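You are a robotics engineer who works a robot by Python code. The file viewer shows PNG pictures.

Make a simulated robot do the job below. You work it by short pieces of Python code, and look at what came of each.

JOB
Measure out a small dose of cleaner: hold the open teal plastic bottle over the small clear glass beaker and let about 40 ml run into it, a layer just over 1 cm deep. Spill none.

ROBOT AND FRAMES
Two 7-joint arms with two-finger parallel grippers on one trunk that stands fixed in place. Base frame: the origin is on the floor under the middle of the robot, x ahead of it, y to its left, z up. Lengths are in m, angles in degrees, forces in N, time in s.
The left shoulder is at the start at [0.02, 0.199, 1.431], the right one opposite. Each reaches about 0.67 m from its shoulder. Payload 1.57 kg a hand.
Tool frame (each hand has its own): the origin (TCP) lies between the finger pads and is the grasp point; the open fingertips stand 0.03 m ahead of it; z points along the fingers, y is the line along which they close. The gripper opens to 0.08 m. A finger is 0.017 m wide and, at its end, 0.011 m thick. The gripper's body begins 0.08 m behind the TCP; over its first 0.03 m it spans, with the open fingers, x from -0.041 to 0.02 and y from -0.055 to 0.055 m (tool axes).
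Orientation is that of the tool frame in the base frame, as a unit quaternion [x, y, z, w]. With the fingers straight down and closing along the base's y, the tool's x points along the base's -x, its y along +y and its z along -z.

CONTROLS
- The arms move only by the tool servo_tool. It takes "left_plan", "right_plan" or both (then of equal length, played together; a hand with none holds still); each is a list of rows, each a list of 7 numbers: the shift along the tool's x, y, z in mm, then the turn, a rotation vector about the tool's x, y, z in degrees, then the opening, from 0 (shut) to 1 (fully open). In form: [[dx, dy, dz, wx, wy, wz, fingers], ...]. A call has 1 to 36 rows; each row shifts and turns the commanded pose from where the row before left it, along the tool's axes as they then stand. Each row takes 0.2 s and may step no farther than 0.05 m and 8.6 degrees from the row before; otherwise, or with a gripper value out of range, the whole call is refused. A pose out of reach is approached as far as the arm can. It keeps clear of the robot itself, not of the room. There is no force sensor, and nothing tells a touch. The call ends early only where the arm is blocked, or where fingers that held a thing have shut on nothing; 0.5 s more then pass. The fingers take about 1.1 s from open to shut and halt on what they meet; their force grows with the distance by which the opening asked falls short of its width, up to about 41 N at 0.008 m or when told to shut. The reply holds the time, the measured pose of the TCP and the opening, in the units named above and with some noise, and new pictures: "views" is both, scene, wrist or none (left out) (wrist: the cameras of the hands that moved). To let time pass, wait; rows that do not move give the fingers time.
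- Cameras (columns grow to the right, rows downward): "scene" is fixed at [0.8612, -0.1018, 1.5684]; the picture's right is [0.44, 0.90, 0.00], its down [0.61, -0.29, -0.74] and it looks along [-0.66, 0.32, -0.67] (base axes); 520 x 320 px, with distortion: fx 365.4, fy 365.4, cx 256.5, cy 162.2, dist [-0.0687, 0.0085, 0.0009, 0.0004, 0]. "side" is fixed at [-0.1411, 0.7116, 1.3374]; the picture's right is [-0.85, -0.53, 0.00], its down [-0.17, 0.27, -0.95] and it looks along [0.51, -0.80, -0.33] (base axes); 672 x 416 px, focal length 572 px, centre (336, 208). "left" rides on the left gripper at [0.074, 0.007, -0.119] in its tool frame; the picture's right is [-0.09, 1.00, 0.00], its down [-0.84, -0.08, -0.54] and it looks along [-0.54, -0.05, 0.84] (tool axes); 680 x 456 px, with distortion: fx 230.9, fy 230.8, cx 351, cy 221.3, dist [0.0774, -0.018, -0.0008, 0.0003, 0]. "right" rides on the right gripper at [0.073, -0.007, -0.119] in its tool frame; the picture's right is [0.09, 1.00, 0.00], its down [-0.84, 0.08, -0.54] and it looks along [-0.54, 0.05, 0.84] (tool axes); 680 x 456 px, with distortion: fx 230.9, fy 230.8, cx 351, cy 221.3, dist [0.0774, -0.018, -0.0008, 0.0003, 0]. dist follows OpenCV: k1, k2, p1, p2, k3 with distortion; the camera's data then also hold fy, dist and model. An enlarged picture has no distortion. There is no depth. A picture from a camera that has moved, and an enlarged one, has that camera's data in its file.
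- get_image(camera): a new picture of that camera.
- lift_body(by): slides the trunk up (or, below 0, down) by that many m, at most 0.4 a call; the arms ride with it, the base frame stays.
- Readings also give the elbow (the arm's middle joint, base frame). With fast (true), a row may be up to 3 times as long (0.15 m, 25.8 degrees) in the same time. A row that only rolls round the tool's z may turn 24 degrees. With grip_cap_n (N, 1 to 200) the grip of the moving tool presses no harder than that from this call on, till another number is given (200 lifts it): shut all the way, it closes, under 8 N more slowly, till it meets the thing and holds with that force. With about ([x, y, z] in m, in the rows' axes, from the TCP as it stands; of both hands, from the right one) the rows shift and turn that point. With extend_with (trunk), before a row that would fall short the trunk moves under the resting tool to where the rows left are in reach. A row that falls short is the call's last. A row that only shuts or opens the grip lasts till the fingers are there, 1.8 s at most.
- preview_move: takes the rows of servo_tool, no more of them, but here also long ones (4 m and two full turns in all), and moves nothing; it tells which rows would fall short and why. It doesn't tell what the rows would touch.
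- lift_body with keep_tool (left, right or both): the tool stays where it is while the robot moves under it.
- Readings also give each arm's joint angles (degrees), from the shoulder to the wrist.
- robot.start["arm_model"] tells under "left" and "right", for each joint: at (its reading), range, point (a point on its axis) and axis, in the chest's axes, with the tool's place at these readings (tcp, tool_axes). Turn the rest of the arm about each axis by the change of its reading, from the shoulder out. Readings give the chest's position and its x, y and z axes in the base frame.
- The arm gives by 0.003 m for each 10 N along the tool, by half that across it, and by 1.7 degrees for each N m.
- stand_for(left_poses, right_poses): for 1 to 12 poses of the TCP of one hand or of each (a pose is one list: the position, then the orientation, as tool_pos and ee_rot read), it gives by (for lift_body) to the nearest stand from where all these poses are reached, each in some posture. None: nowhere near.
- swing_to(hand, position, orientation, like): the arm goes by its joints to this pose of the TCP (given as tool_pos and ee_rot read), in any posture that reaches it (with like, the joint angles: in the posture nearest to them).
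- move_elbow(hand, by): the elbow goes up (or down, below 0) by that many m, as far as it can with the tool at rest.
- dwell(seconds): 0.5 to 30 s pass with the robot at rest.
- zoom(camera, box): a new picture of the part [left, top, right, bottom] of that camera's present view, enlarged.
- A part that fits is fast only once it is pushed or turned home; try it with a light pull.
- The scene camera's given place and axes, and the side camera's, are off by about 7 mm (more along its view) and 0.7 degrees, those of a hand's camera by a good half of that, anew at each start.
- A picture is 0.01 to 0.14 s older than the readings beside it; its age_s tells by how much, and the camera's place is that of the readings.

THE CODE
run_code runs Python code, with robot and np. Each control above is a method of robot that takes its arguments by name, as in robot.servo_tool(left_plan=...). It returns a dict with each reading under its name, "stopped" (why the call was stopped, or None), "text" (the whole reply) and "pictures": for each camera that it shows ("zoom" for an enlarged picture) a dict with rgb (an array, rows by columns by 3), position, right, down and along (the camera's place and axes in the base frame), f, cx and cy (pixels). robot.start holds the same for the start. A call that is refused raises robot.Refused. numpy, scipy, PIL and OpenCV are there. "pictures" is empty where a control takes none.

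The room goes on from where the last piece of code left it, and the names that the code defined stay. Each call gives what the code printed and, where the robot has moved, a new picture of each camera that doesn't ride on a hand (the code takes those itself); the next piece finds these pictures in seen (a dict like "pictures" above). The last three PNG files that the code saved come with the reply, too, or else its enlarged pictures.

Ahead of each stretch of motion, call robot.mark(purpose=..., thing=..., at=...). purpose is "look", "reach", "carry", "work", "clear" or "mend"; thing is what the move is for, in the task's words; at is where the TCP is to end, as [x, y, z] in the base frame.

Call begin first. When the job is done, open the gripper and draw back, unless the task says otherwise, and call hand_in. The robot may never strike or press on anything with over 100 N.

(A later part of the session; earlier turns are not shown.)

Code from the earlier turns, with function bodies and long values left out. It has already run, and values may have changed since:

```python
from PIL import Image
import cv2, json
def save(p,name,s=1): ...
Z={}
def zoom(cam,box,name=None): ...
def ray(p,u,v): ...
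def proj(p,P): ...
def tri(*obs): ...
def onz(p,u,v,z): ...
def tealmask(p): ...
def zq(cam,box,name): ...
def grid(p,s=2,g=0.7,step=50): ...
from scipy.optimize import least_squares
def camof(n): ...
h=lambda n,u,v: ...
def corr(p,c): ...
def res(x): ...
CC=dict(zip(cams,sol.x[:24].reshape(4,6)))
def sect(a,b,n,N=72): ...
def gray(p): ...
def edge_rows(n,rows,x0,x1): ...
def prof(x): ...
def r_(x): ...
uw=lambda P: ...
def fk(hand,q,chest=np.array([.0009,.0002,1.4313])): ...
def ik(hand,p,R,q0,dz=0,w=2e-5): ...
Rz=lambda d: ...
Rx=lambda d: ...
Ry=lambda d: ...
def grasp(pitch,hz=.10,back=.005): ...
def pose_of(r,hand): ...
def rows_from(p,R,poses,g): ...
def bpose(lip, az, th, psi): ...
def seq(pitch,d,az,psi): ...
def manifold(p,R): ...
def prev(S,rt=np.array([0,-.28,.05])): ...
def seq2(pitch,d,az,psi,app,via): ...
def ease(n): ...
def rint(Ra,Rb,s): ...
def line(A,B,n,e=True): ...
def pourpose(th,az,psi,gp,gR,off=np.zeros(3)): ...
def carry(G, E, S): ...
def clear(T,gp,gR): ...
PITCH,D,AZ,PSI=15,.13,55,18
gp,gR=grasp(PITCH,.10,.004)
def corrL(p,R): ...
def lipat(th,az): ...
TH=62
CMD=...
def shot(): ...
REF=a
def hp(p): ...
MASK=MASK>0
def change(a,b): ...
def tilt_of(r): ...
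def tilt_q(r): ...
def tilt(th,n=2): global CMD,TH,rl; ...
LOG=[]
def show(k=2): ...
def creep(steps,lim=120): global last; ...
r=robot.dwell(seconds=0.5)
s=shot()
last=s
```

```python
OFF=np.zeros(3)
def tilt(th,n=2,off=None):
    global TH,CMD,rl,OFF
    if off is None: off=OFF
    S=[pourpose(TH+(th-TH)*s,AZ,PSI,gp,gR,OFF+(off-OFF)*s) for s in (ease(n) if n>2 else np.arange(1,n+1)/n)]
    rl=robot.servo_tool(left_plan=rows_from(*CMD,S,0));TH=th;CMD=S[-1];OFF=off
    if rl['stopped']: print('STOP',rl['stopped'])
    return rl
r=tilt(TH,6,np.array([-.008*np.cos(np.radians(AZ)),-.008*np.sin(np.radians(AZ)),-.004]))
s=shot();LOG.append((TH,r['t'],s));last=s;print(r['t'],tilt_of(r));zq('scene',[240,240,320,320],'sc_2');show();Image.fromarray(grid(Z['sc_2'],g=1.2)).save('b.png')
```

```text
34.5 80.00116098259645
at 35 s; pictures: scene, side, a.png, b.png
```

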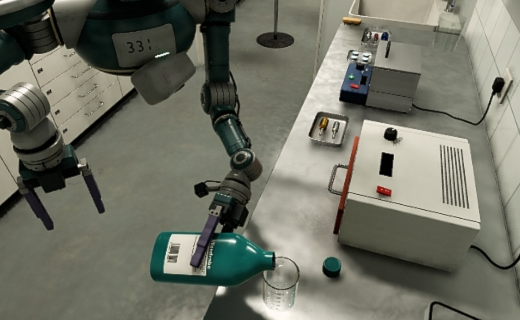

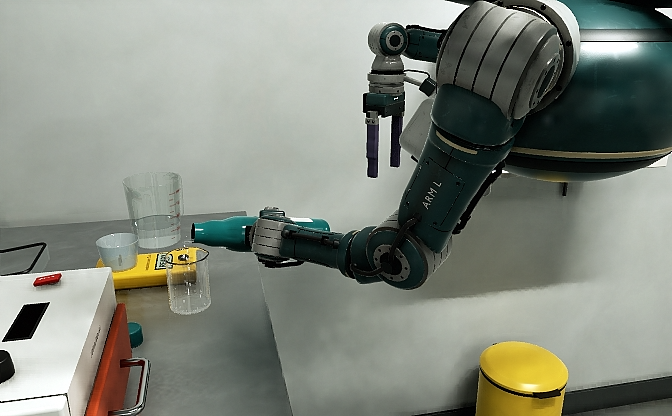

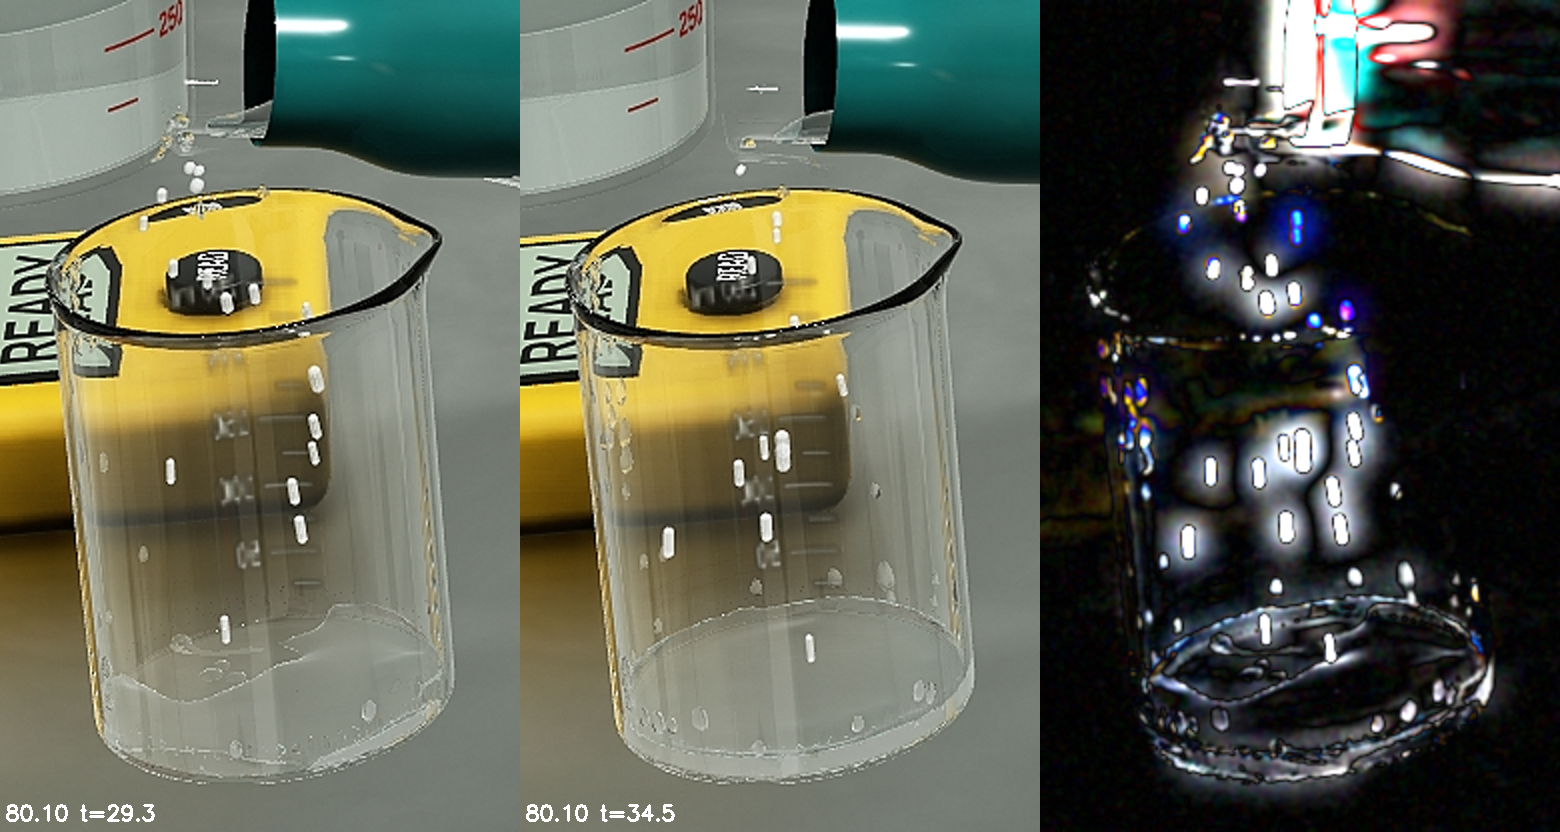

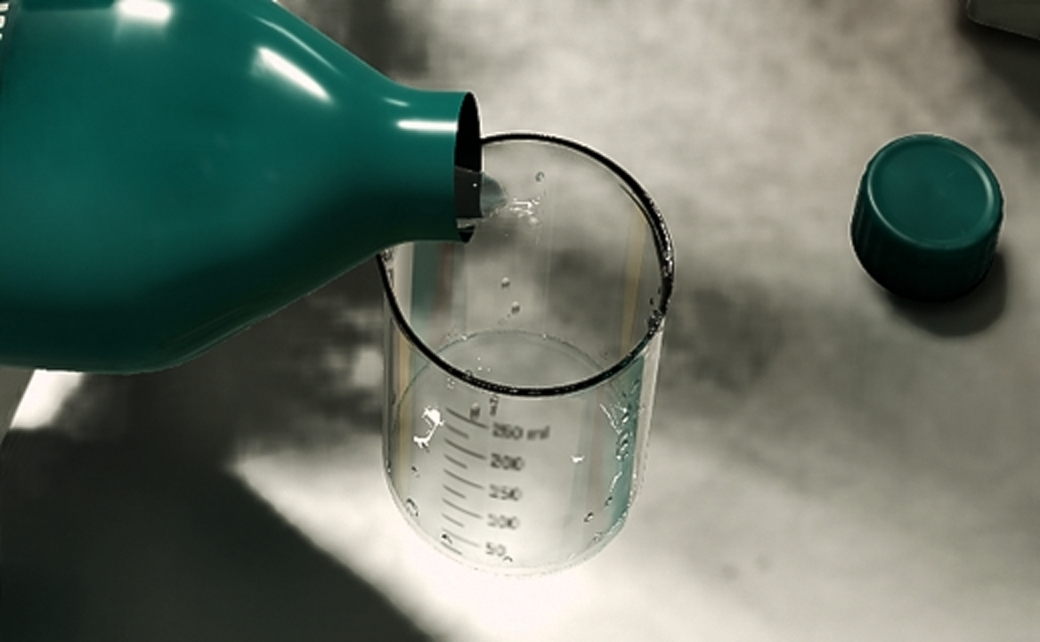

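```python
r=robot.dwell(seconds=1.0);s=shot();LOG.append((TH,r['t'],s));last=s;print(r['t'],tilt_of(r));show()
```

```text
39.3 80.00116098259645
at 40 s; pictures: scene, side, a.png
```

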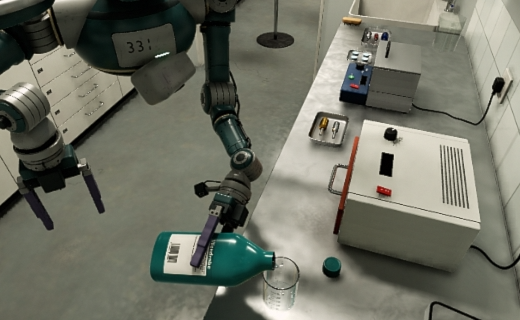

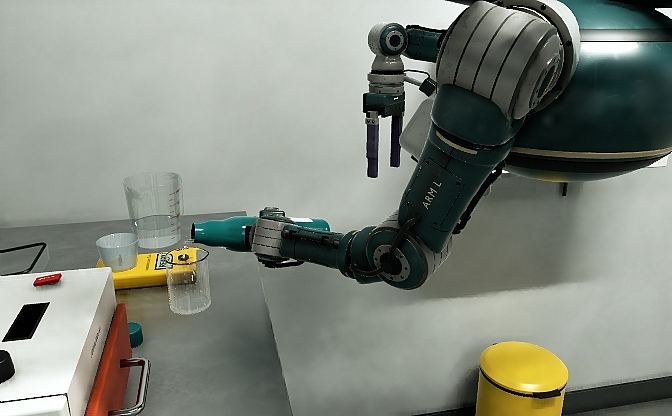

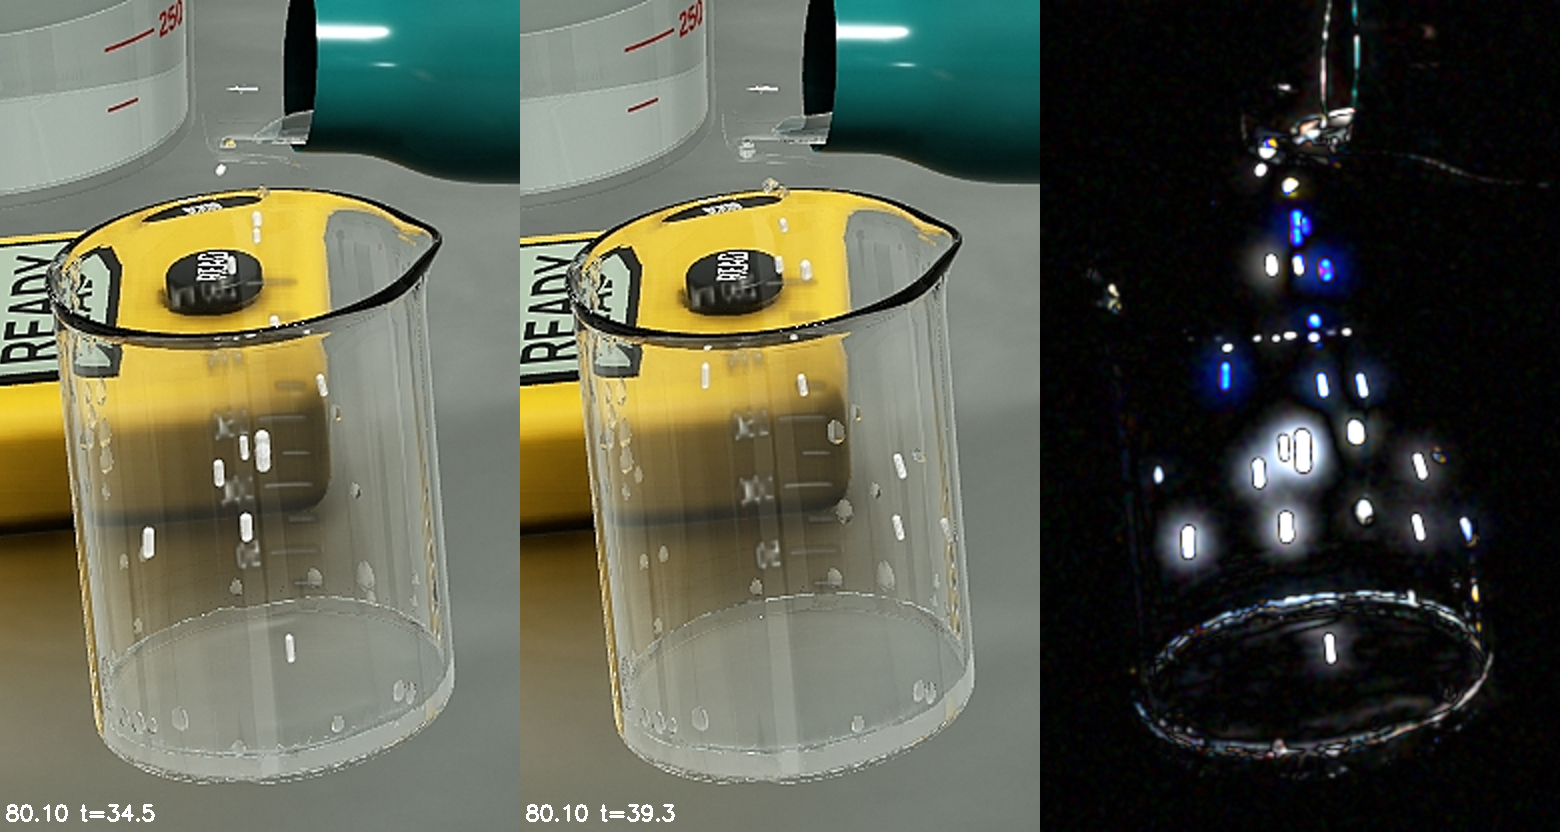

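```python
r=tilt(80.6,4);s=shot();LOG.append((TH,r['t'],s))
r=robot.dwell(seconds=1.0);s=shot();LOG.append((TH,r['t'],s));last=s;print(r['t'],tilt_of(r));show()
```

```text
45.3 80.72251258773274
at 46 s; pictures: scene, side, a.png
```

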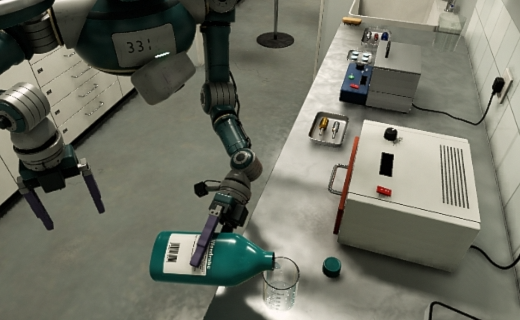

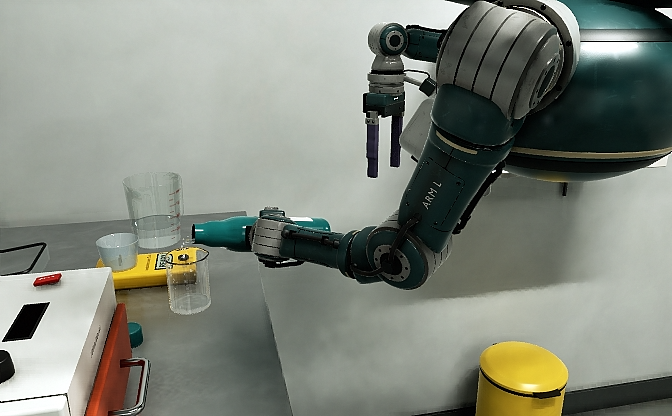

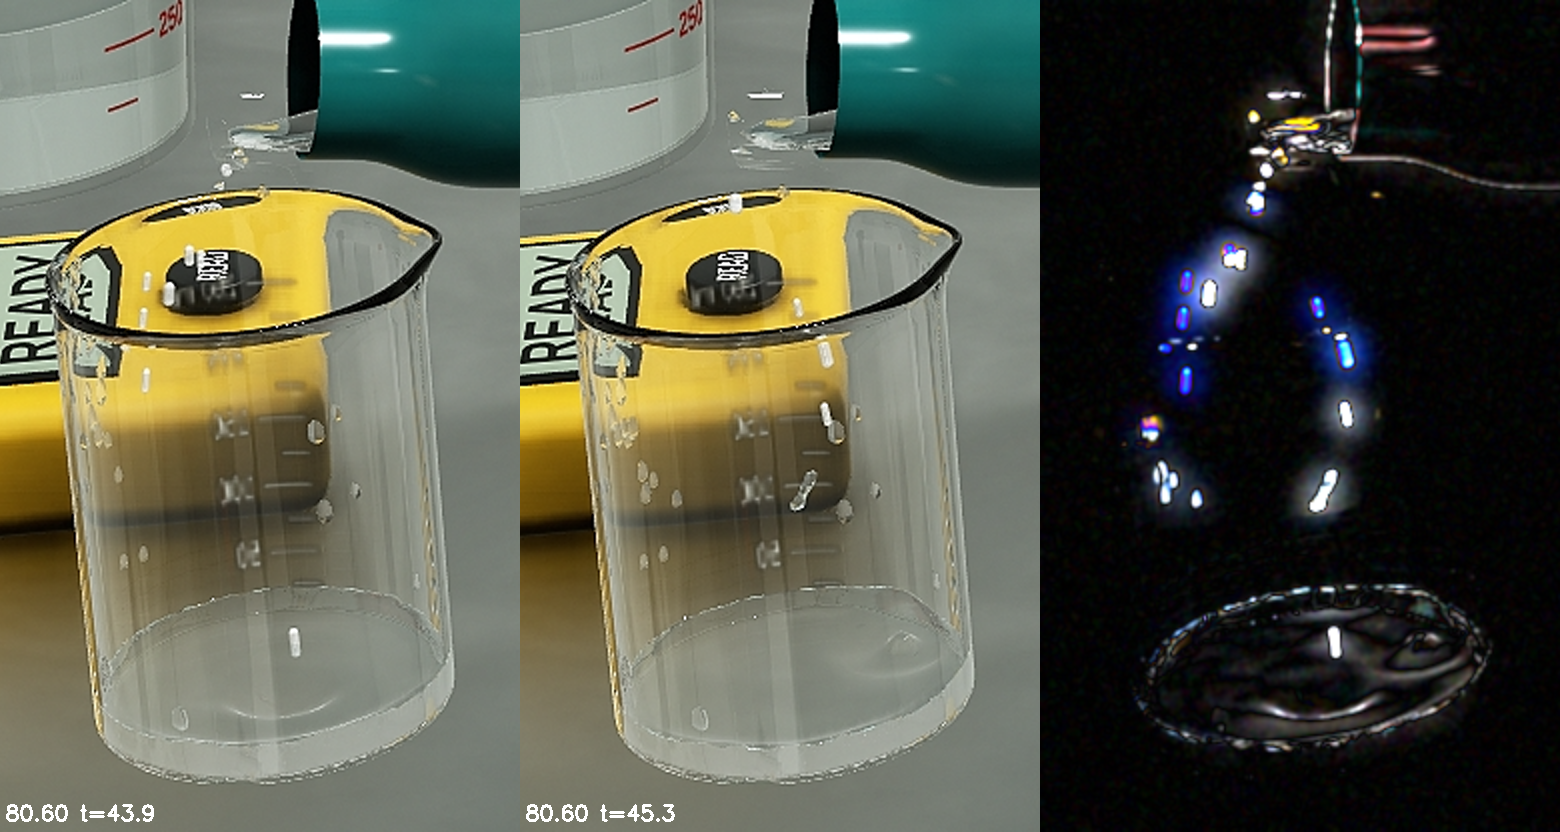

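```python
def show2(k=2):
    ims=[]
    for th,t,s in LOG[-k:]:
        a=np.asarray(s['rgb']).astype(np.float32)[260:400,235:440];a=((a-50)*2.0).clip(0,255).astype(np.uint8)
        im=cv2.resize(a,None,fx=4,fy=4,interpolation=cv2.INTER_CUBIC);cv2.putText(im,f'{th:.2f} t={t}',(5,550),0,.7,(255,255,255),2);ims.append(im)
    Image.fromarray(np.hstack(ims)).save('b.png')
r=robot.dwell(seconds=2.0);s=shot();LOG.append((TH,r['t'],s));last=s;print(r['t'],tilt_of(r));show();show2()
```

```text
50.9 80.72251258773274
at 51 s; pictures: scene, side, a.png, b.png
```

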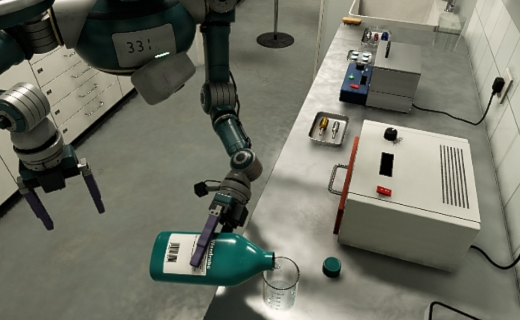

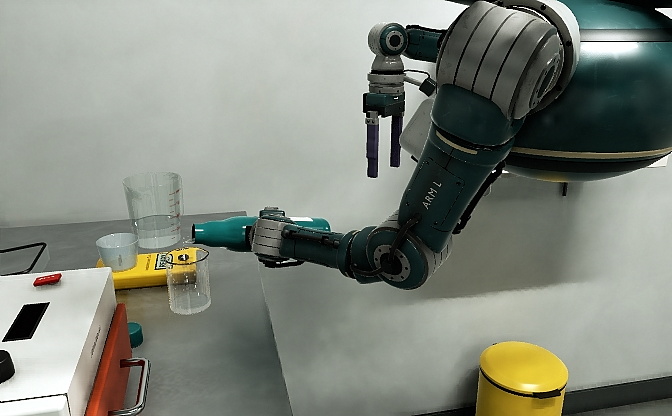

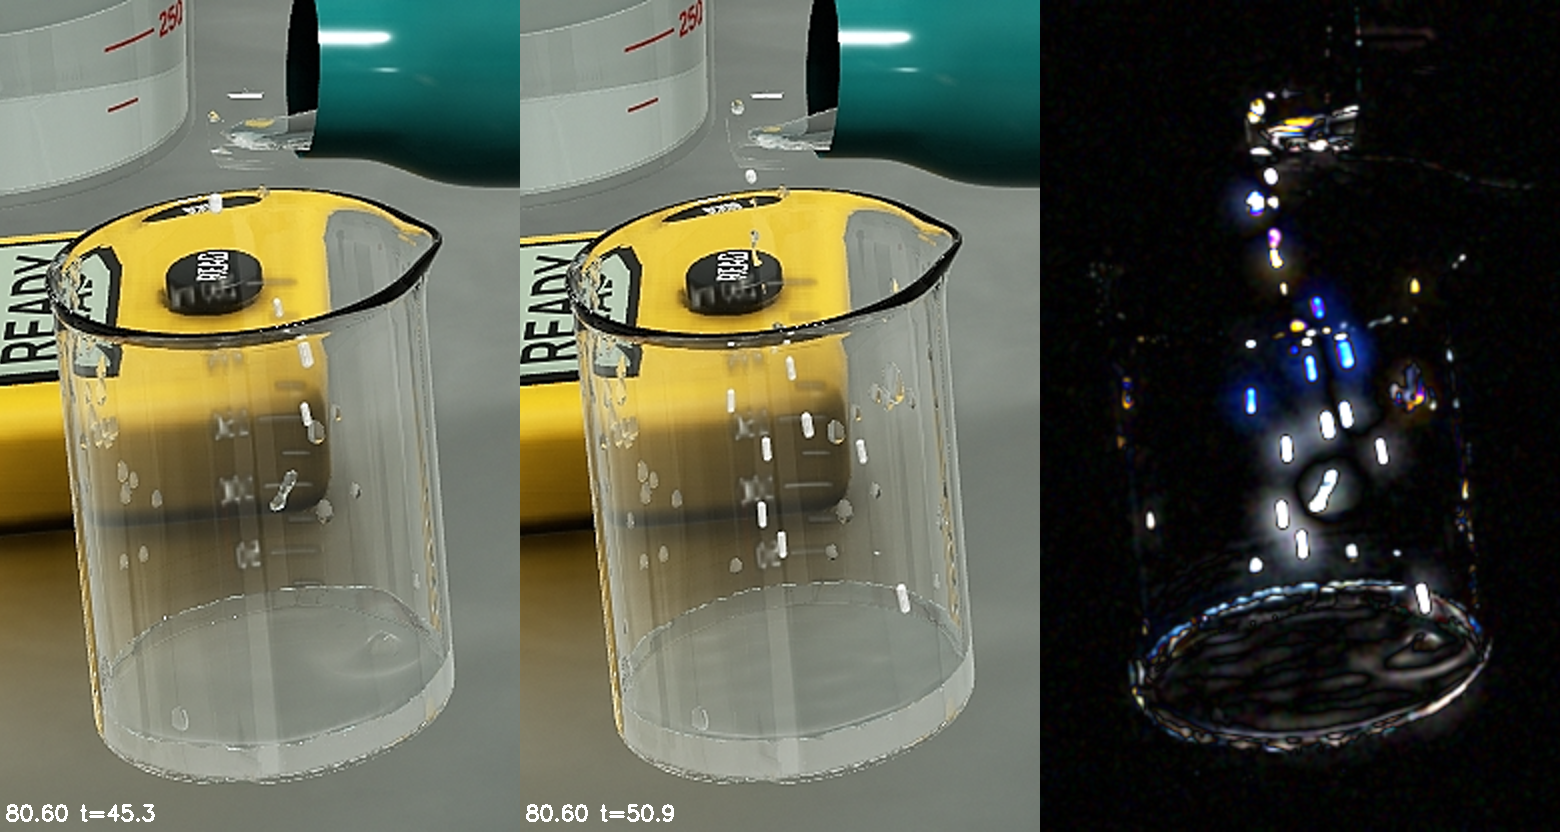

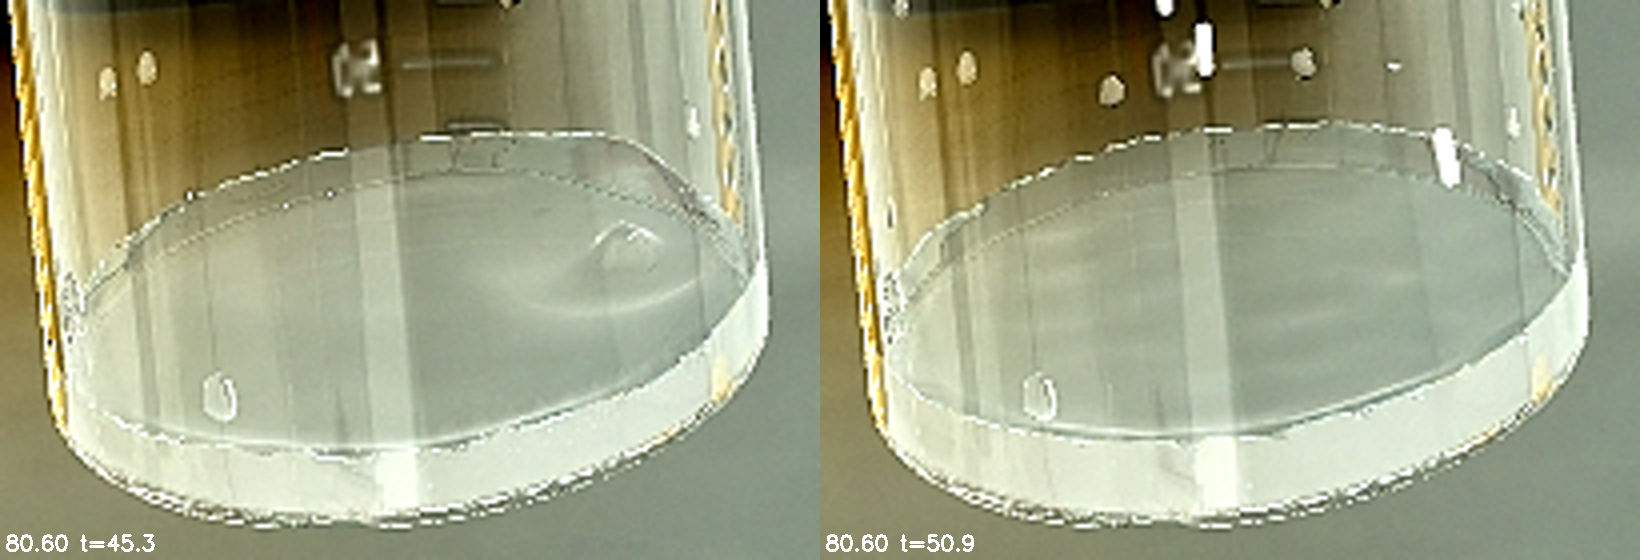

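```python
r=tilt(81.0,4)
r=robot.dwell(seconds=3.0);s=shot();LOG.append((TH,r['t'],s));last=s;print(r['t'],tilt_of(r));show();show2()
```

```text
58.8 81.24894185755507
at 59 s; pictures: scene, side, a.png, b.png
```

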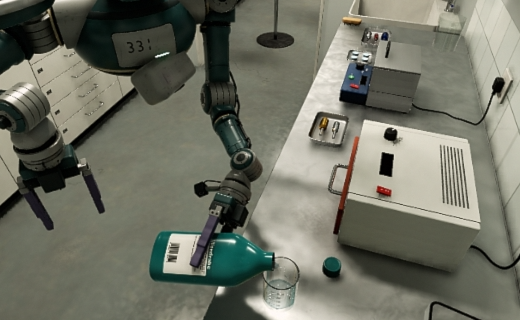

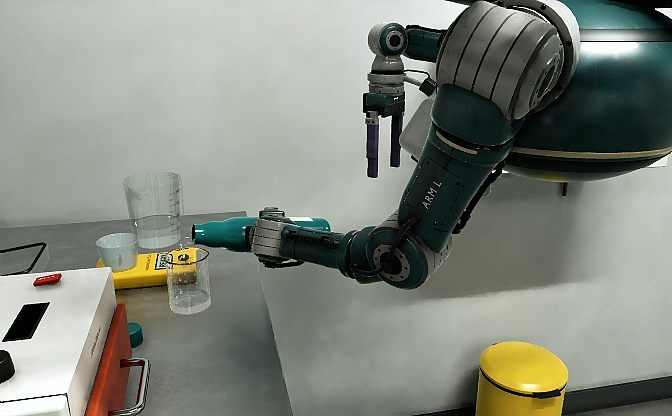

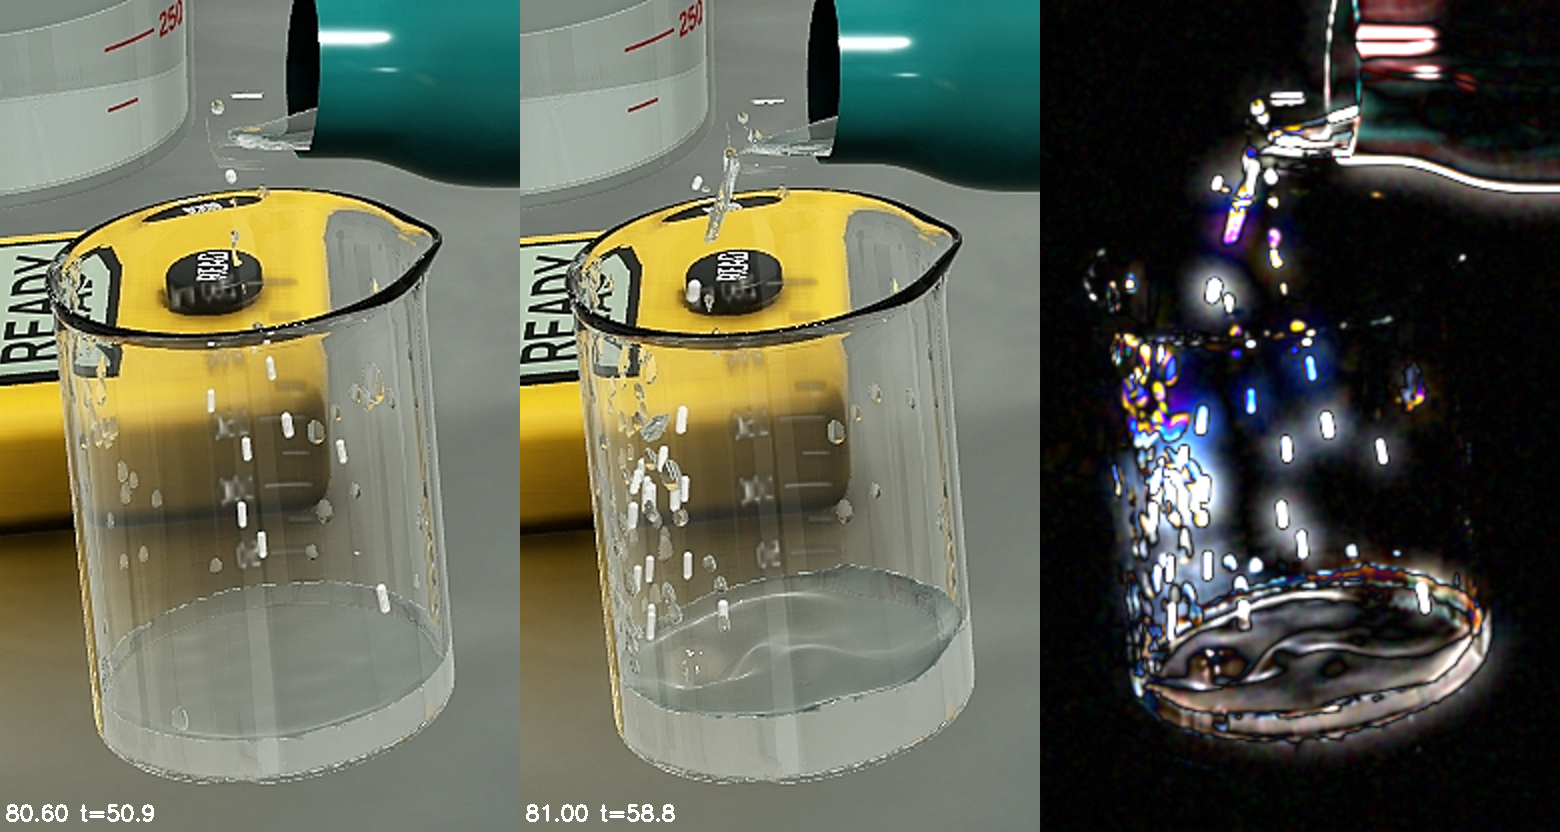

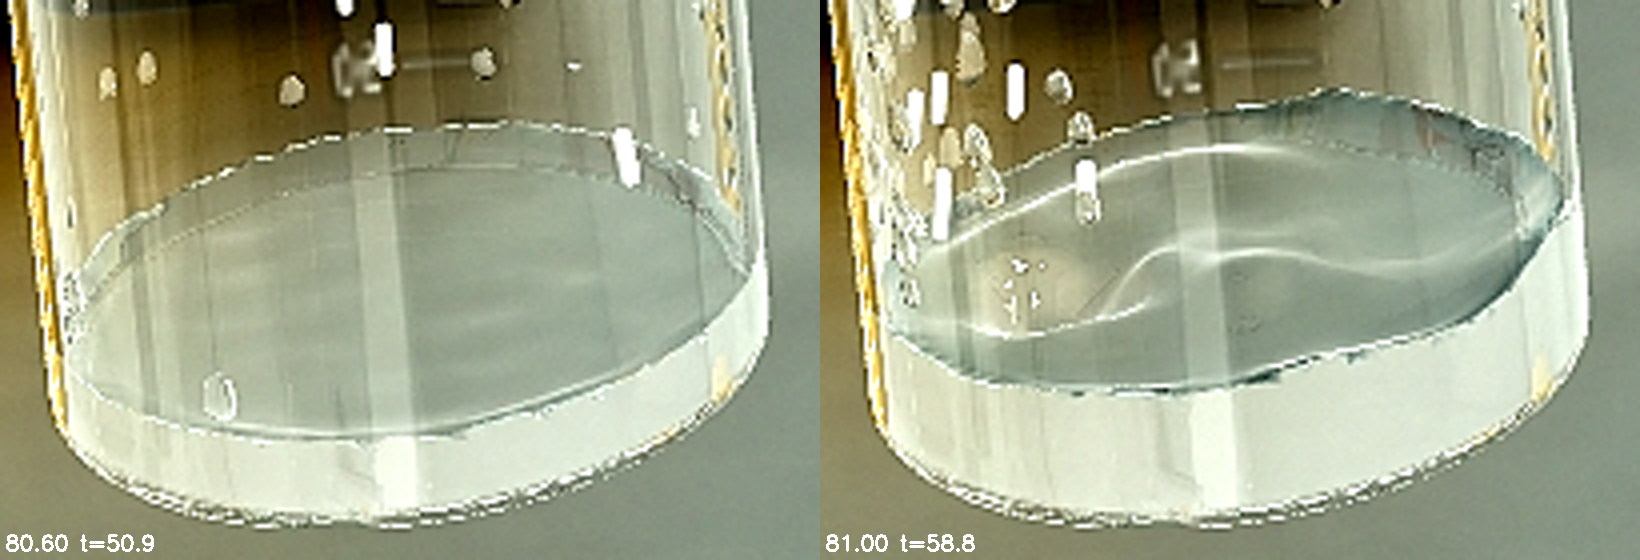

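```python
S=[pourpose(t,AZ,PSI,gp,gR,OFF) for t in(78,74.5,71.5,69.5,68.5)]
r=robot.servo_tool(left_plan=rows_from(*CMD,S,0));TH=68.5;CMD=S[-1]
s=shot();LOG.append((TH,r['t'],s))
r=robot.dwell(seconds=1.0);s=shot();LOG.append((TH,r['t'],s));last=s;print(r['t'],tilt_of(r));show();show2()
```

```text
64.9 68.68627235939734
at 65 s; pictures: scene, side, a.png, b.png
```

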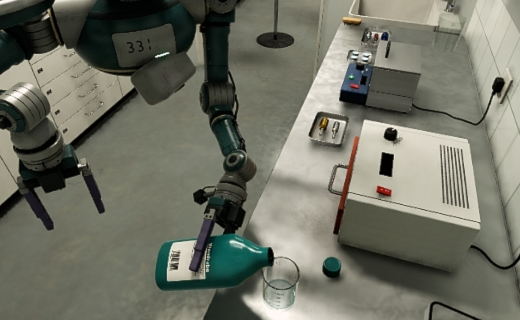

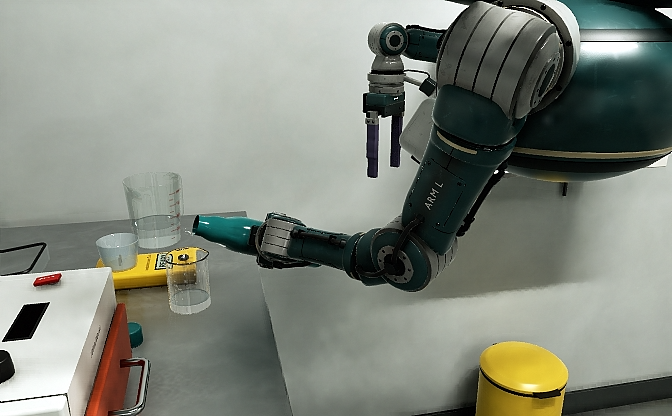

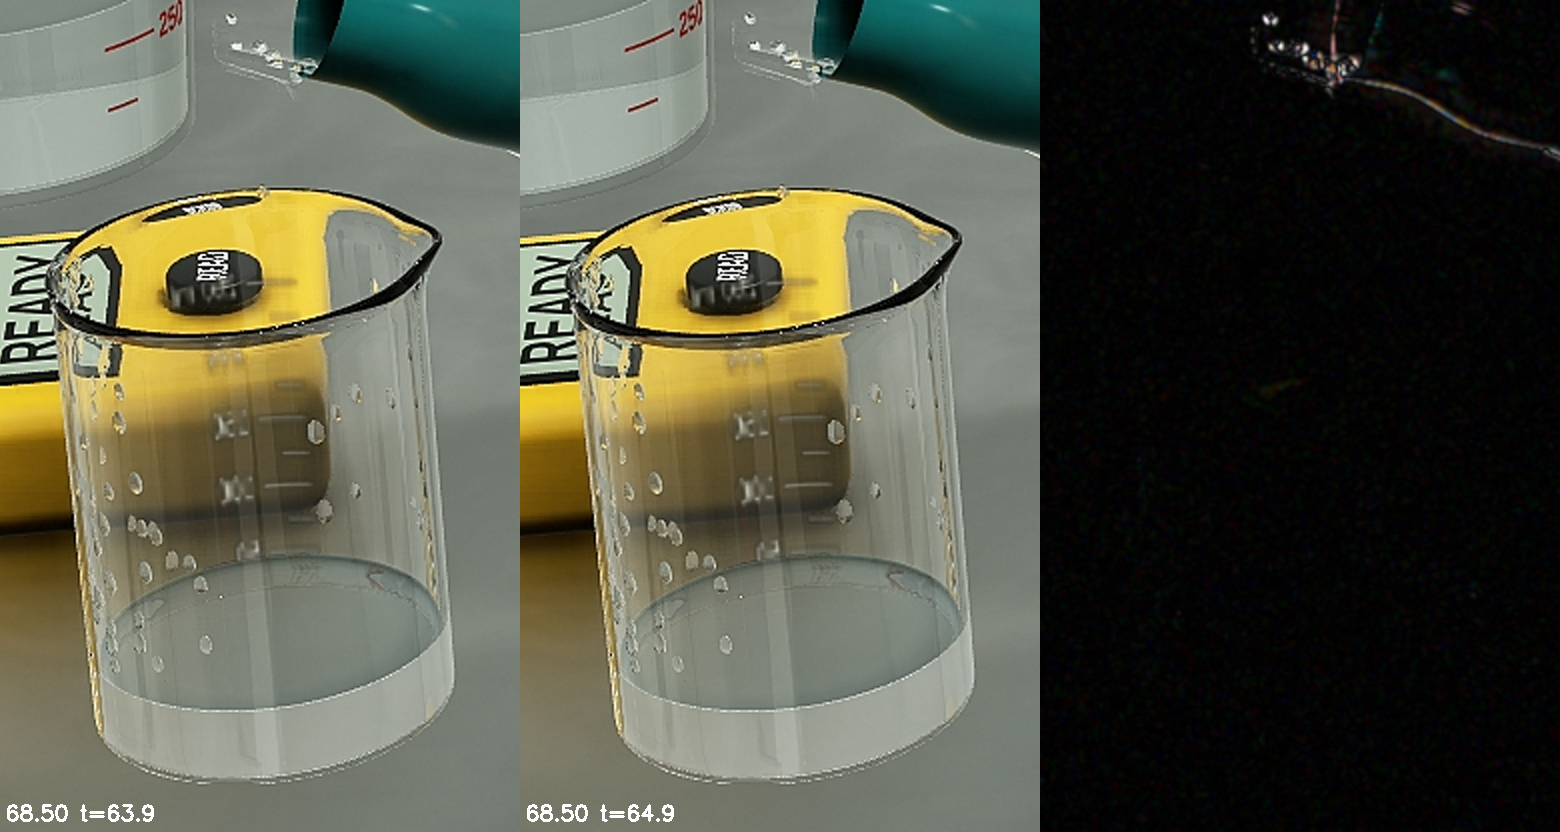

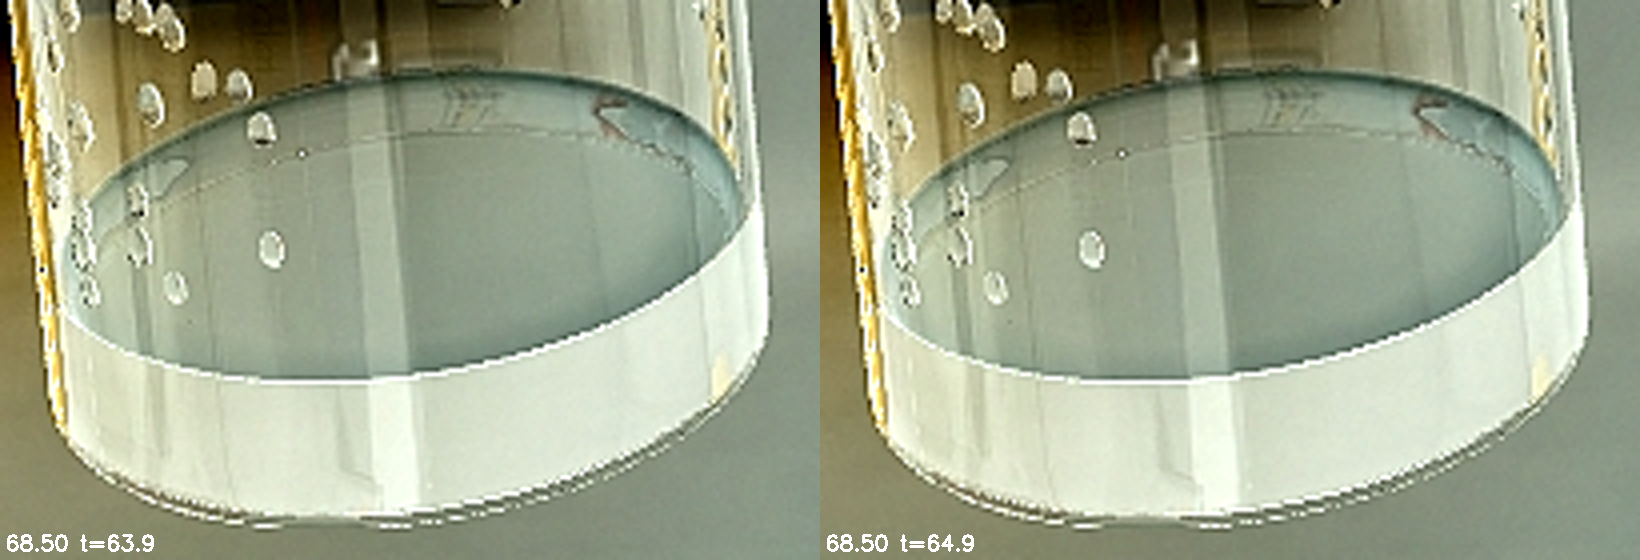

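```python
def con(p,lo=50,k=1.8,s=2):
    a=((np.asarray(p['rgb']).astype(np.float32)-lo)*k).clip(0,255).astype(np.uint8);return cv2.resize(a,None,fx=s,fy=s,interpolation=cv2.INTER_CUBIC)
q=robot.get_image(camera='left')['pictures']['left'];u,v=proj(corrL(q,CMD[1]),[.5535,.1,.872])[0];print(u,v)
zq('left',[int(u-58),int(v-50),int(u+58),int(v+50)],'l_2');Image.fromarray(con(Z['l_2'],30,1.6)).save('a.png')
zq('side',[160,270,220,330],'si_2');Image.fromarray(con(Z['si_2'],s=4)[300:1300,700:2000]).save('b.png')
zq('scene',[245,245,320,320],'sc_3');Image.fromarray(np.vstack([grid(Z['sc_bea'],g=1.1),grid(Z['sc_3'],g=1.1)])).save('c.png')
```

```text
509.0339454309002 296.76546505522595
at 65 s; pictures: a.png, b.png, c.png
```

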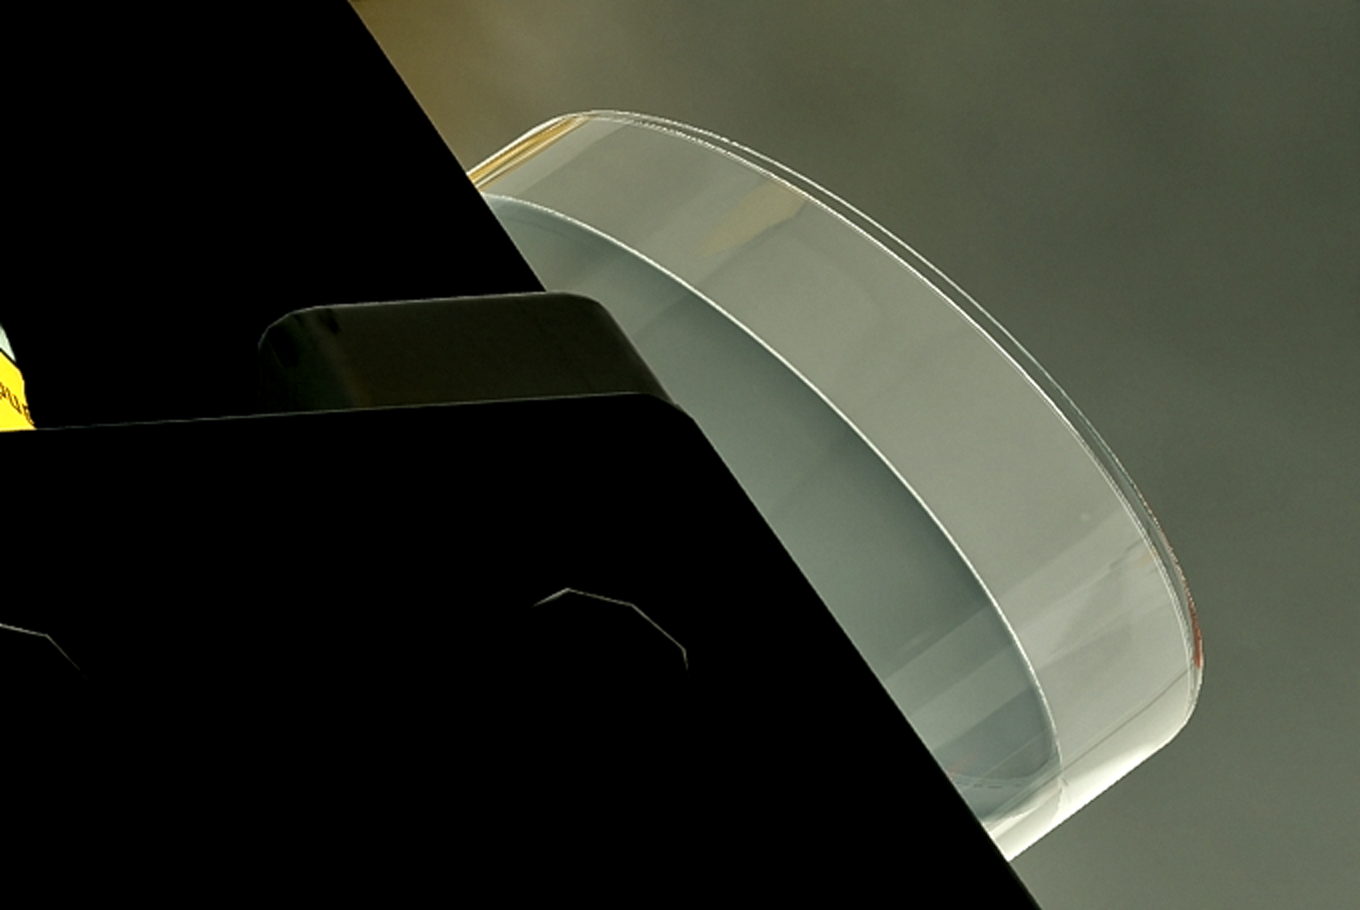

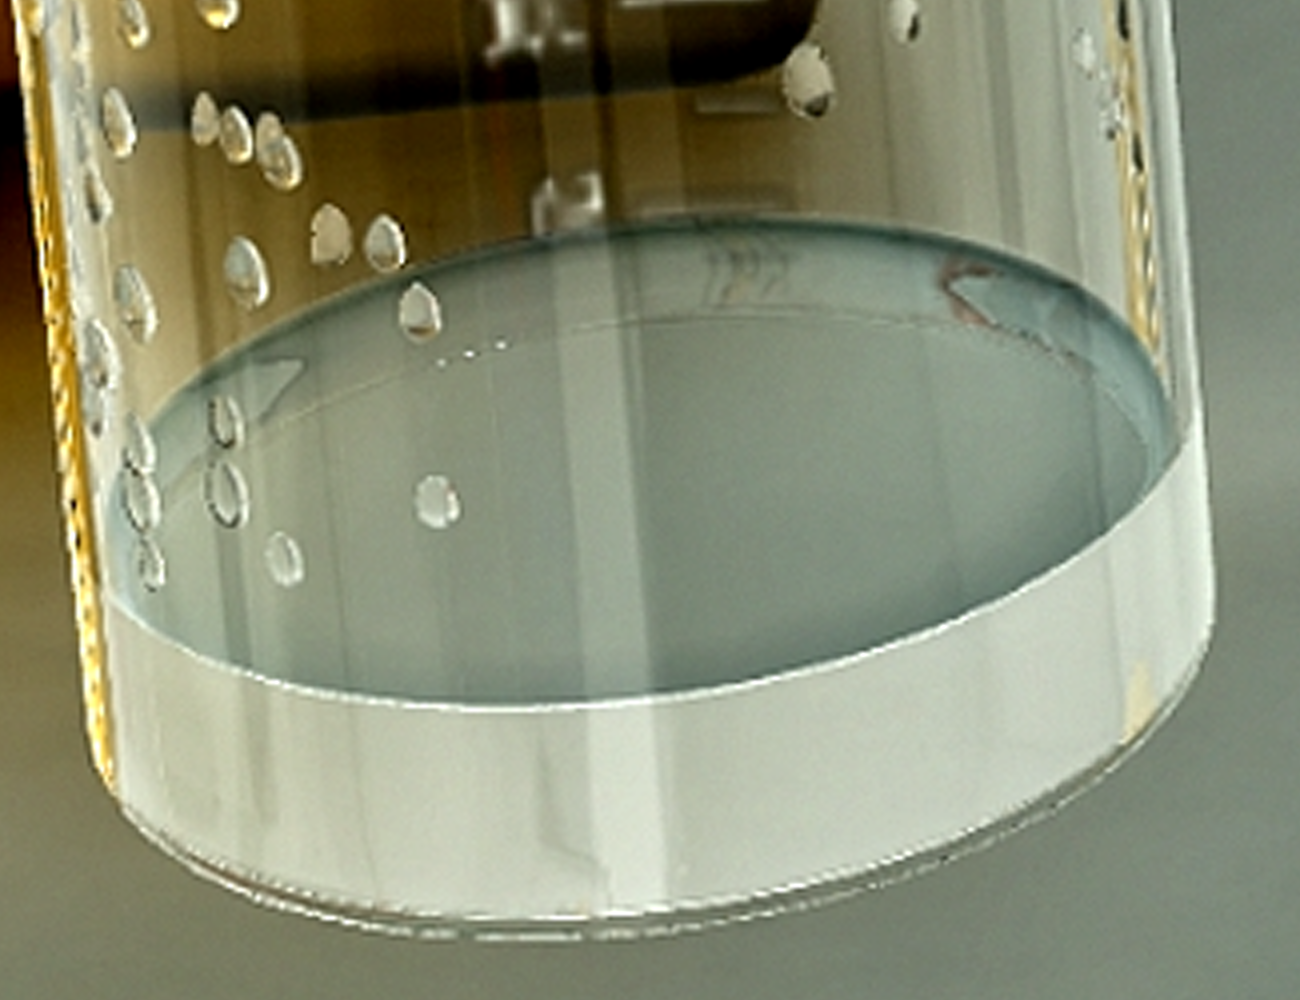

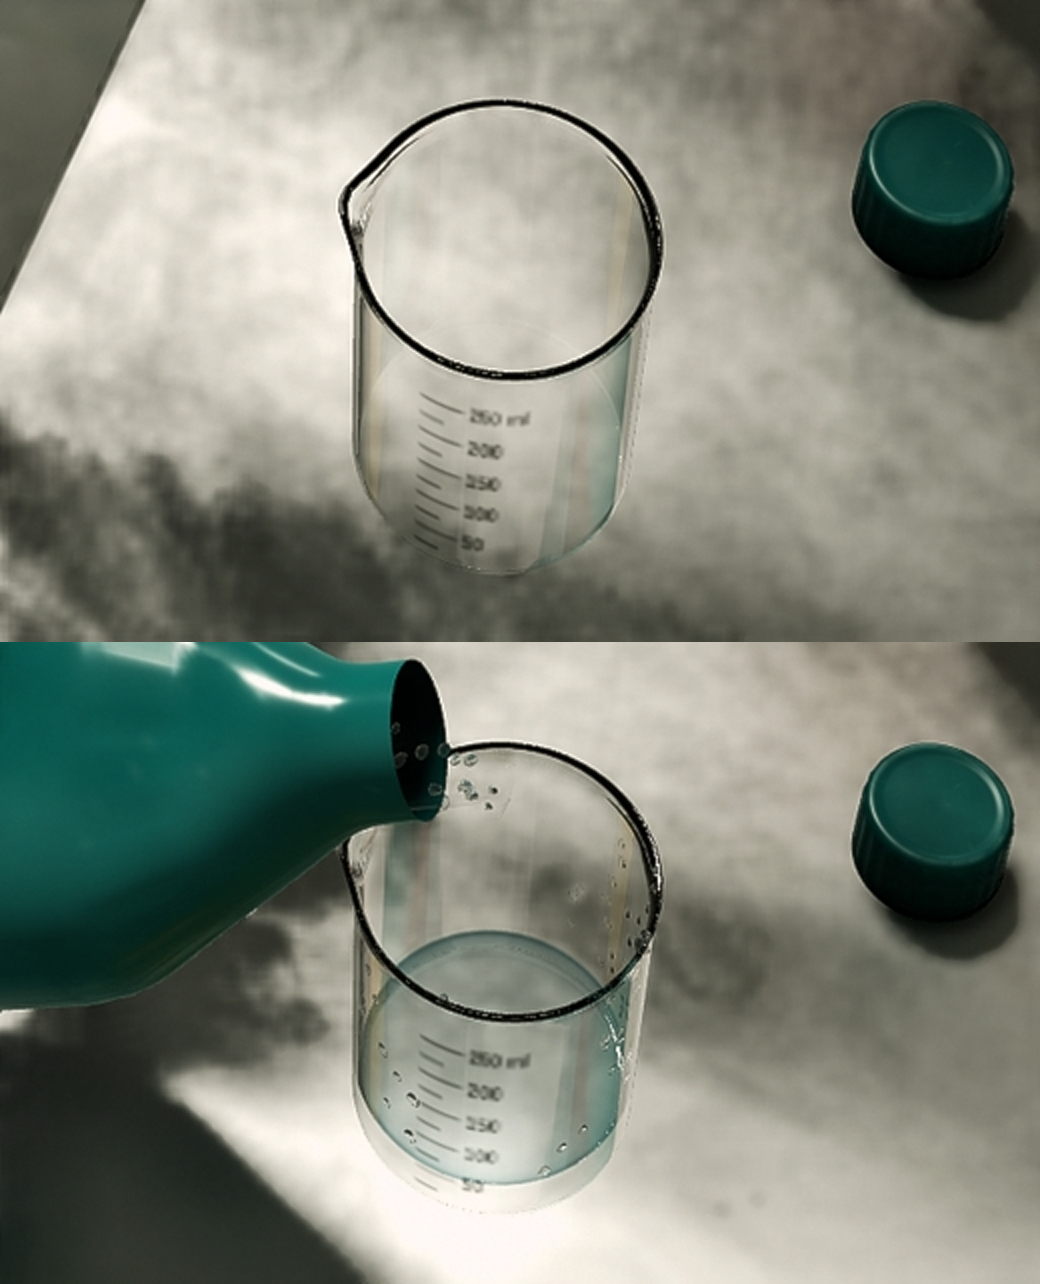

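```python
q=corr(Z['si_2'],CC['side']);cv=lambda P:[((x+700+.5)/4,(y+300+.5)/4) for x,y in P]
front=cv([(150,631),(300,685),(520,708),(700,694),(900,645),(1050,576),(1150,495)])
far=cv([(200,380),(320,305),(450,257),(760,217),(900,226),(1050,275),(1140,350)])
bot=cv([(200,852),(350,900),(540,917),(700,905),(900,858),(1050,793),(1150,722)])
refr=cv([(300,405),(440,361),(505,345),(760,315),(900,317),(1020,338),(1080,360)])
qe=corr(REF,CC['side']);botfar=[(x/2,y/2) for x,y in[(560,650),(625,628),(710,617),(770,621),(820,643)]]
def rad(p,pts,z,c): return np.array([np.linalg.norm(onz(p,u,v,z)[:2]-c) for u,v in pts])
z0=.8625
def f(x):
    c,r_,H=x[:2],x[2],x[3]
    return np.r_[rad(q,front+far,z0+H,c),rad(q,bot,z0,c),rad(qe,botfar,z0,c)]-r_
s=least_squares(f,[.5535,.1,.033,.014]);print(s.x,s.fun*1000,'vol at edge height',np.pi*s.x[2]**2*s.x[3]*1e6);c=s.x[:2]
for hh in(.012,.013,.014,.015):
    o=[]
    for u,v in refr:
        P=onz(q,u,v,z0+hh);d=ray(q,u,v)[1];t=d[:2]/1.333;P2=P[:2]+t/np.sqrt(1-t@t)*hh;o.append(np.linalg.norm(P2-c))
    print(hh,np.array(o)*1000)
# heights of the marks
for nm,(u,v) in{'25':(708,583),'50':(695,551),'100':(690,485),'150':(682,418),'250':(672,283)}.items():
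    o,d=ray(qe,(u+.5)/2,(v+.5)/2);zs_=[]
    for rr in(s.x[2],s.x[2]+.0015):
        e=o[:2]-c;a_=d[:2]@d[:2];b_=e@d[:2];t=(-b_+np.sqrt(b_*b_-a_*(e@e-rr*rr)))/a_;zs_.append(round(1000*(o[2]+t*d[2]-z0),2))
    print(nm,zs_)
ql=corrL(Z['l_2'],CMD[1]);bl=[(x/2,y/2) for x,y in[(700,136),(800,192),(900,265),(1000,352),(1100,465),(1160,560)]];sl=[(x/2,y/2) for x,y in[(500,197),(600,235),(700,297),(800,380),(900,477),(1000,607),(1050,710)]]
s2=least_squares(lambda x:np.r_[rad(ql,bl,x[2],x[:2])-s.x[2],rad(ql,sl,x[2]+x[3],x[:2])-s.x[2],.2*(x[:2]-c)],[*c,z0,.014]);print(s2.x,s2.fun*1000)
```

```text
[0.5542 0.0993 0.033  0.014 ] [ 0.1202 -0.7349 -0.5681 -0.1978  0.1419  0.3745  0.6647 -0.773   0.0663  0.5269  0.1452  0.0415 -0.9734 -1.2407  0.0659 -0.3375 -0.127   0.1207
  0.3625  0.6331  0.9752  0.9993  0.3815  0.1187  0.2169 -1.0028] vol at edge height 48.03224485963394
0.012 [35.1275 34.2489 34.1273 33.8859 34.4693 34.6979 34.5896]
0.013 [34.2075 33.1853 33.0241 32.7914 33.4893 33.8954 33.9222]
0.014 [33.2999 32.1261 31.9228 31.6994 32.5186 33.1109 33.2784]
0.015 [32.4057 31.0718 30.8235 30.6101 31.5581 32.3458 32.6594]
25 [np.float64(7.61), np.float64(6.86)]
50 [np.float64(14.87), np.float64(14.13)]
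100 [np.float64(29.58), np.float64(28.86)]
150 [np.float64(44.4), np.float64(43.71)]
250 [np.float64(73.79), np.float64(73.15)]
[0.5498 0.1015 0.8623 0.0142] [ 0.9746 -0.0214 -0.5818 -0.3419  0.0342  0.3077  0.42   -0.119  -0.297  -0.5642  0.05    0.4698  0.5271 -0.8741  0.4508]
at 65 s; pictures: none, as the robot has not moved
```

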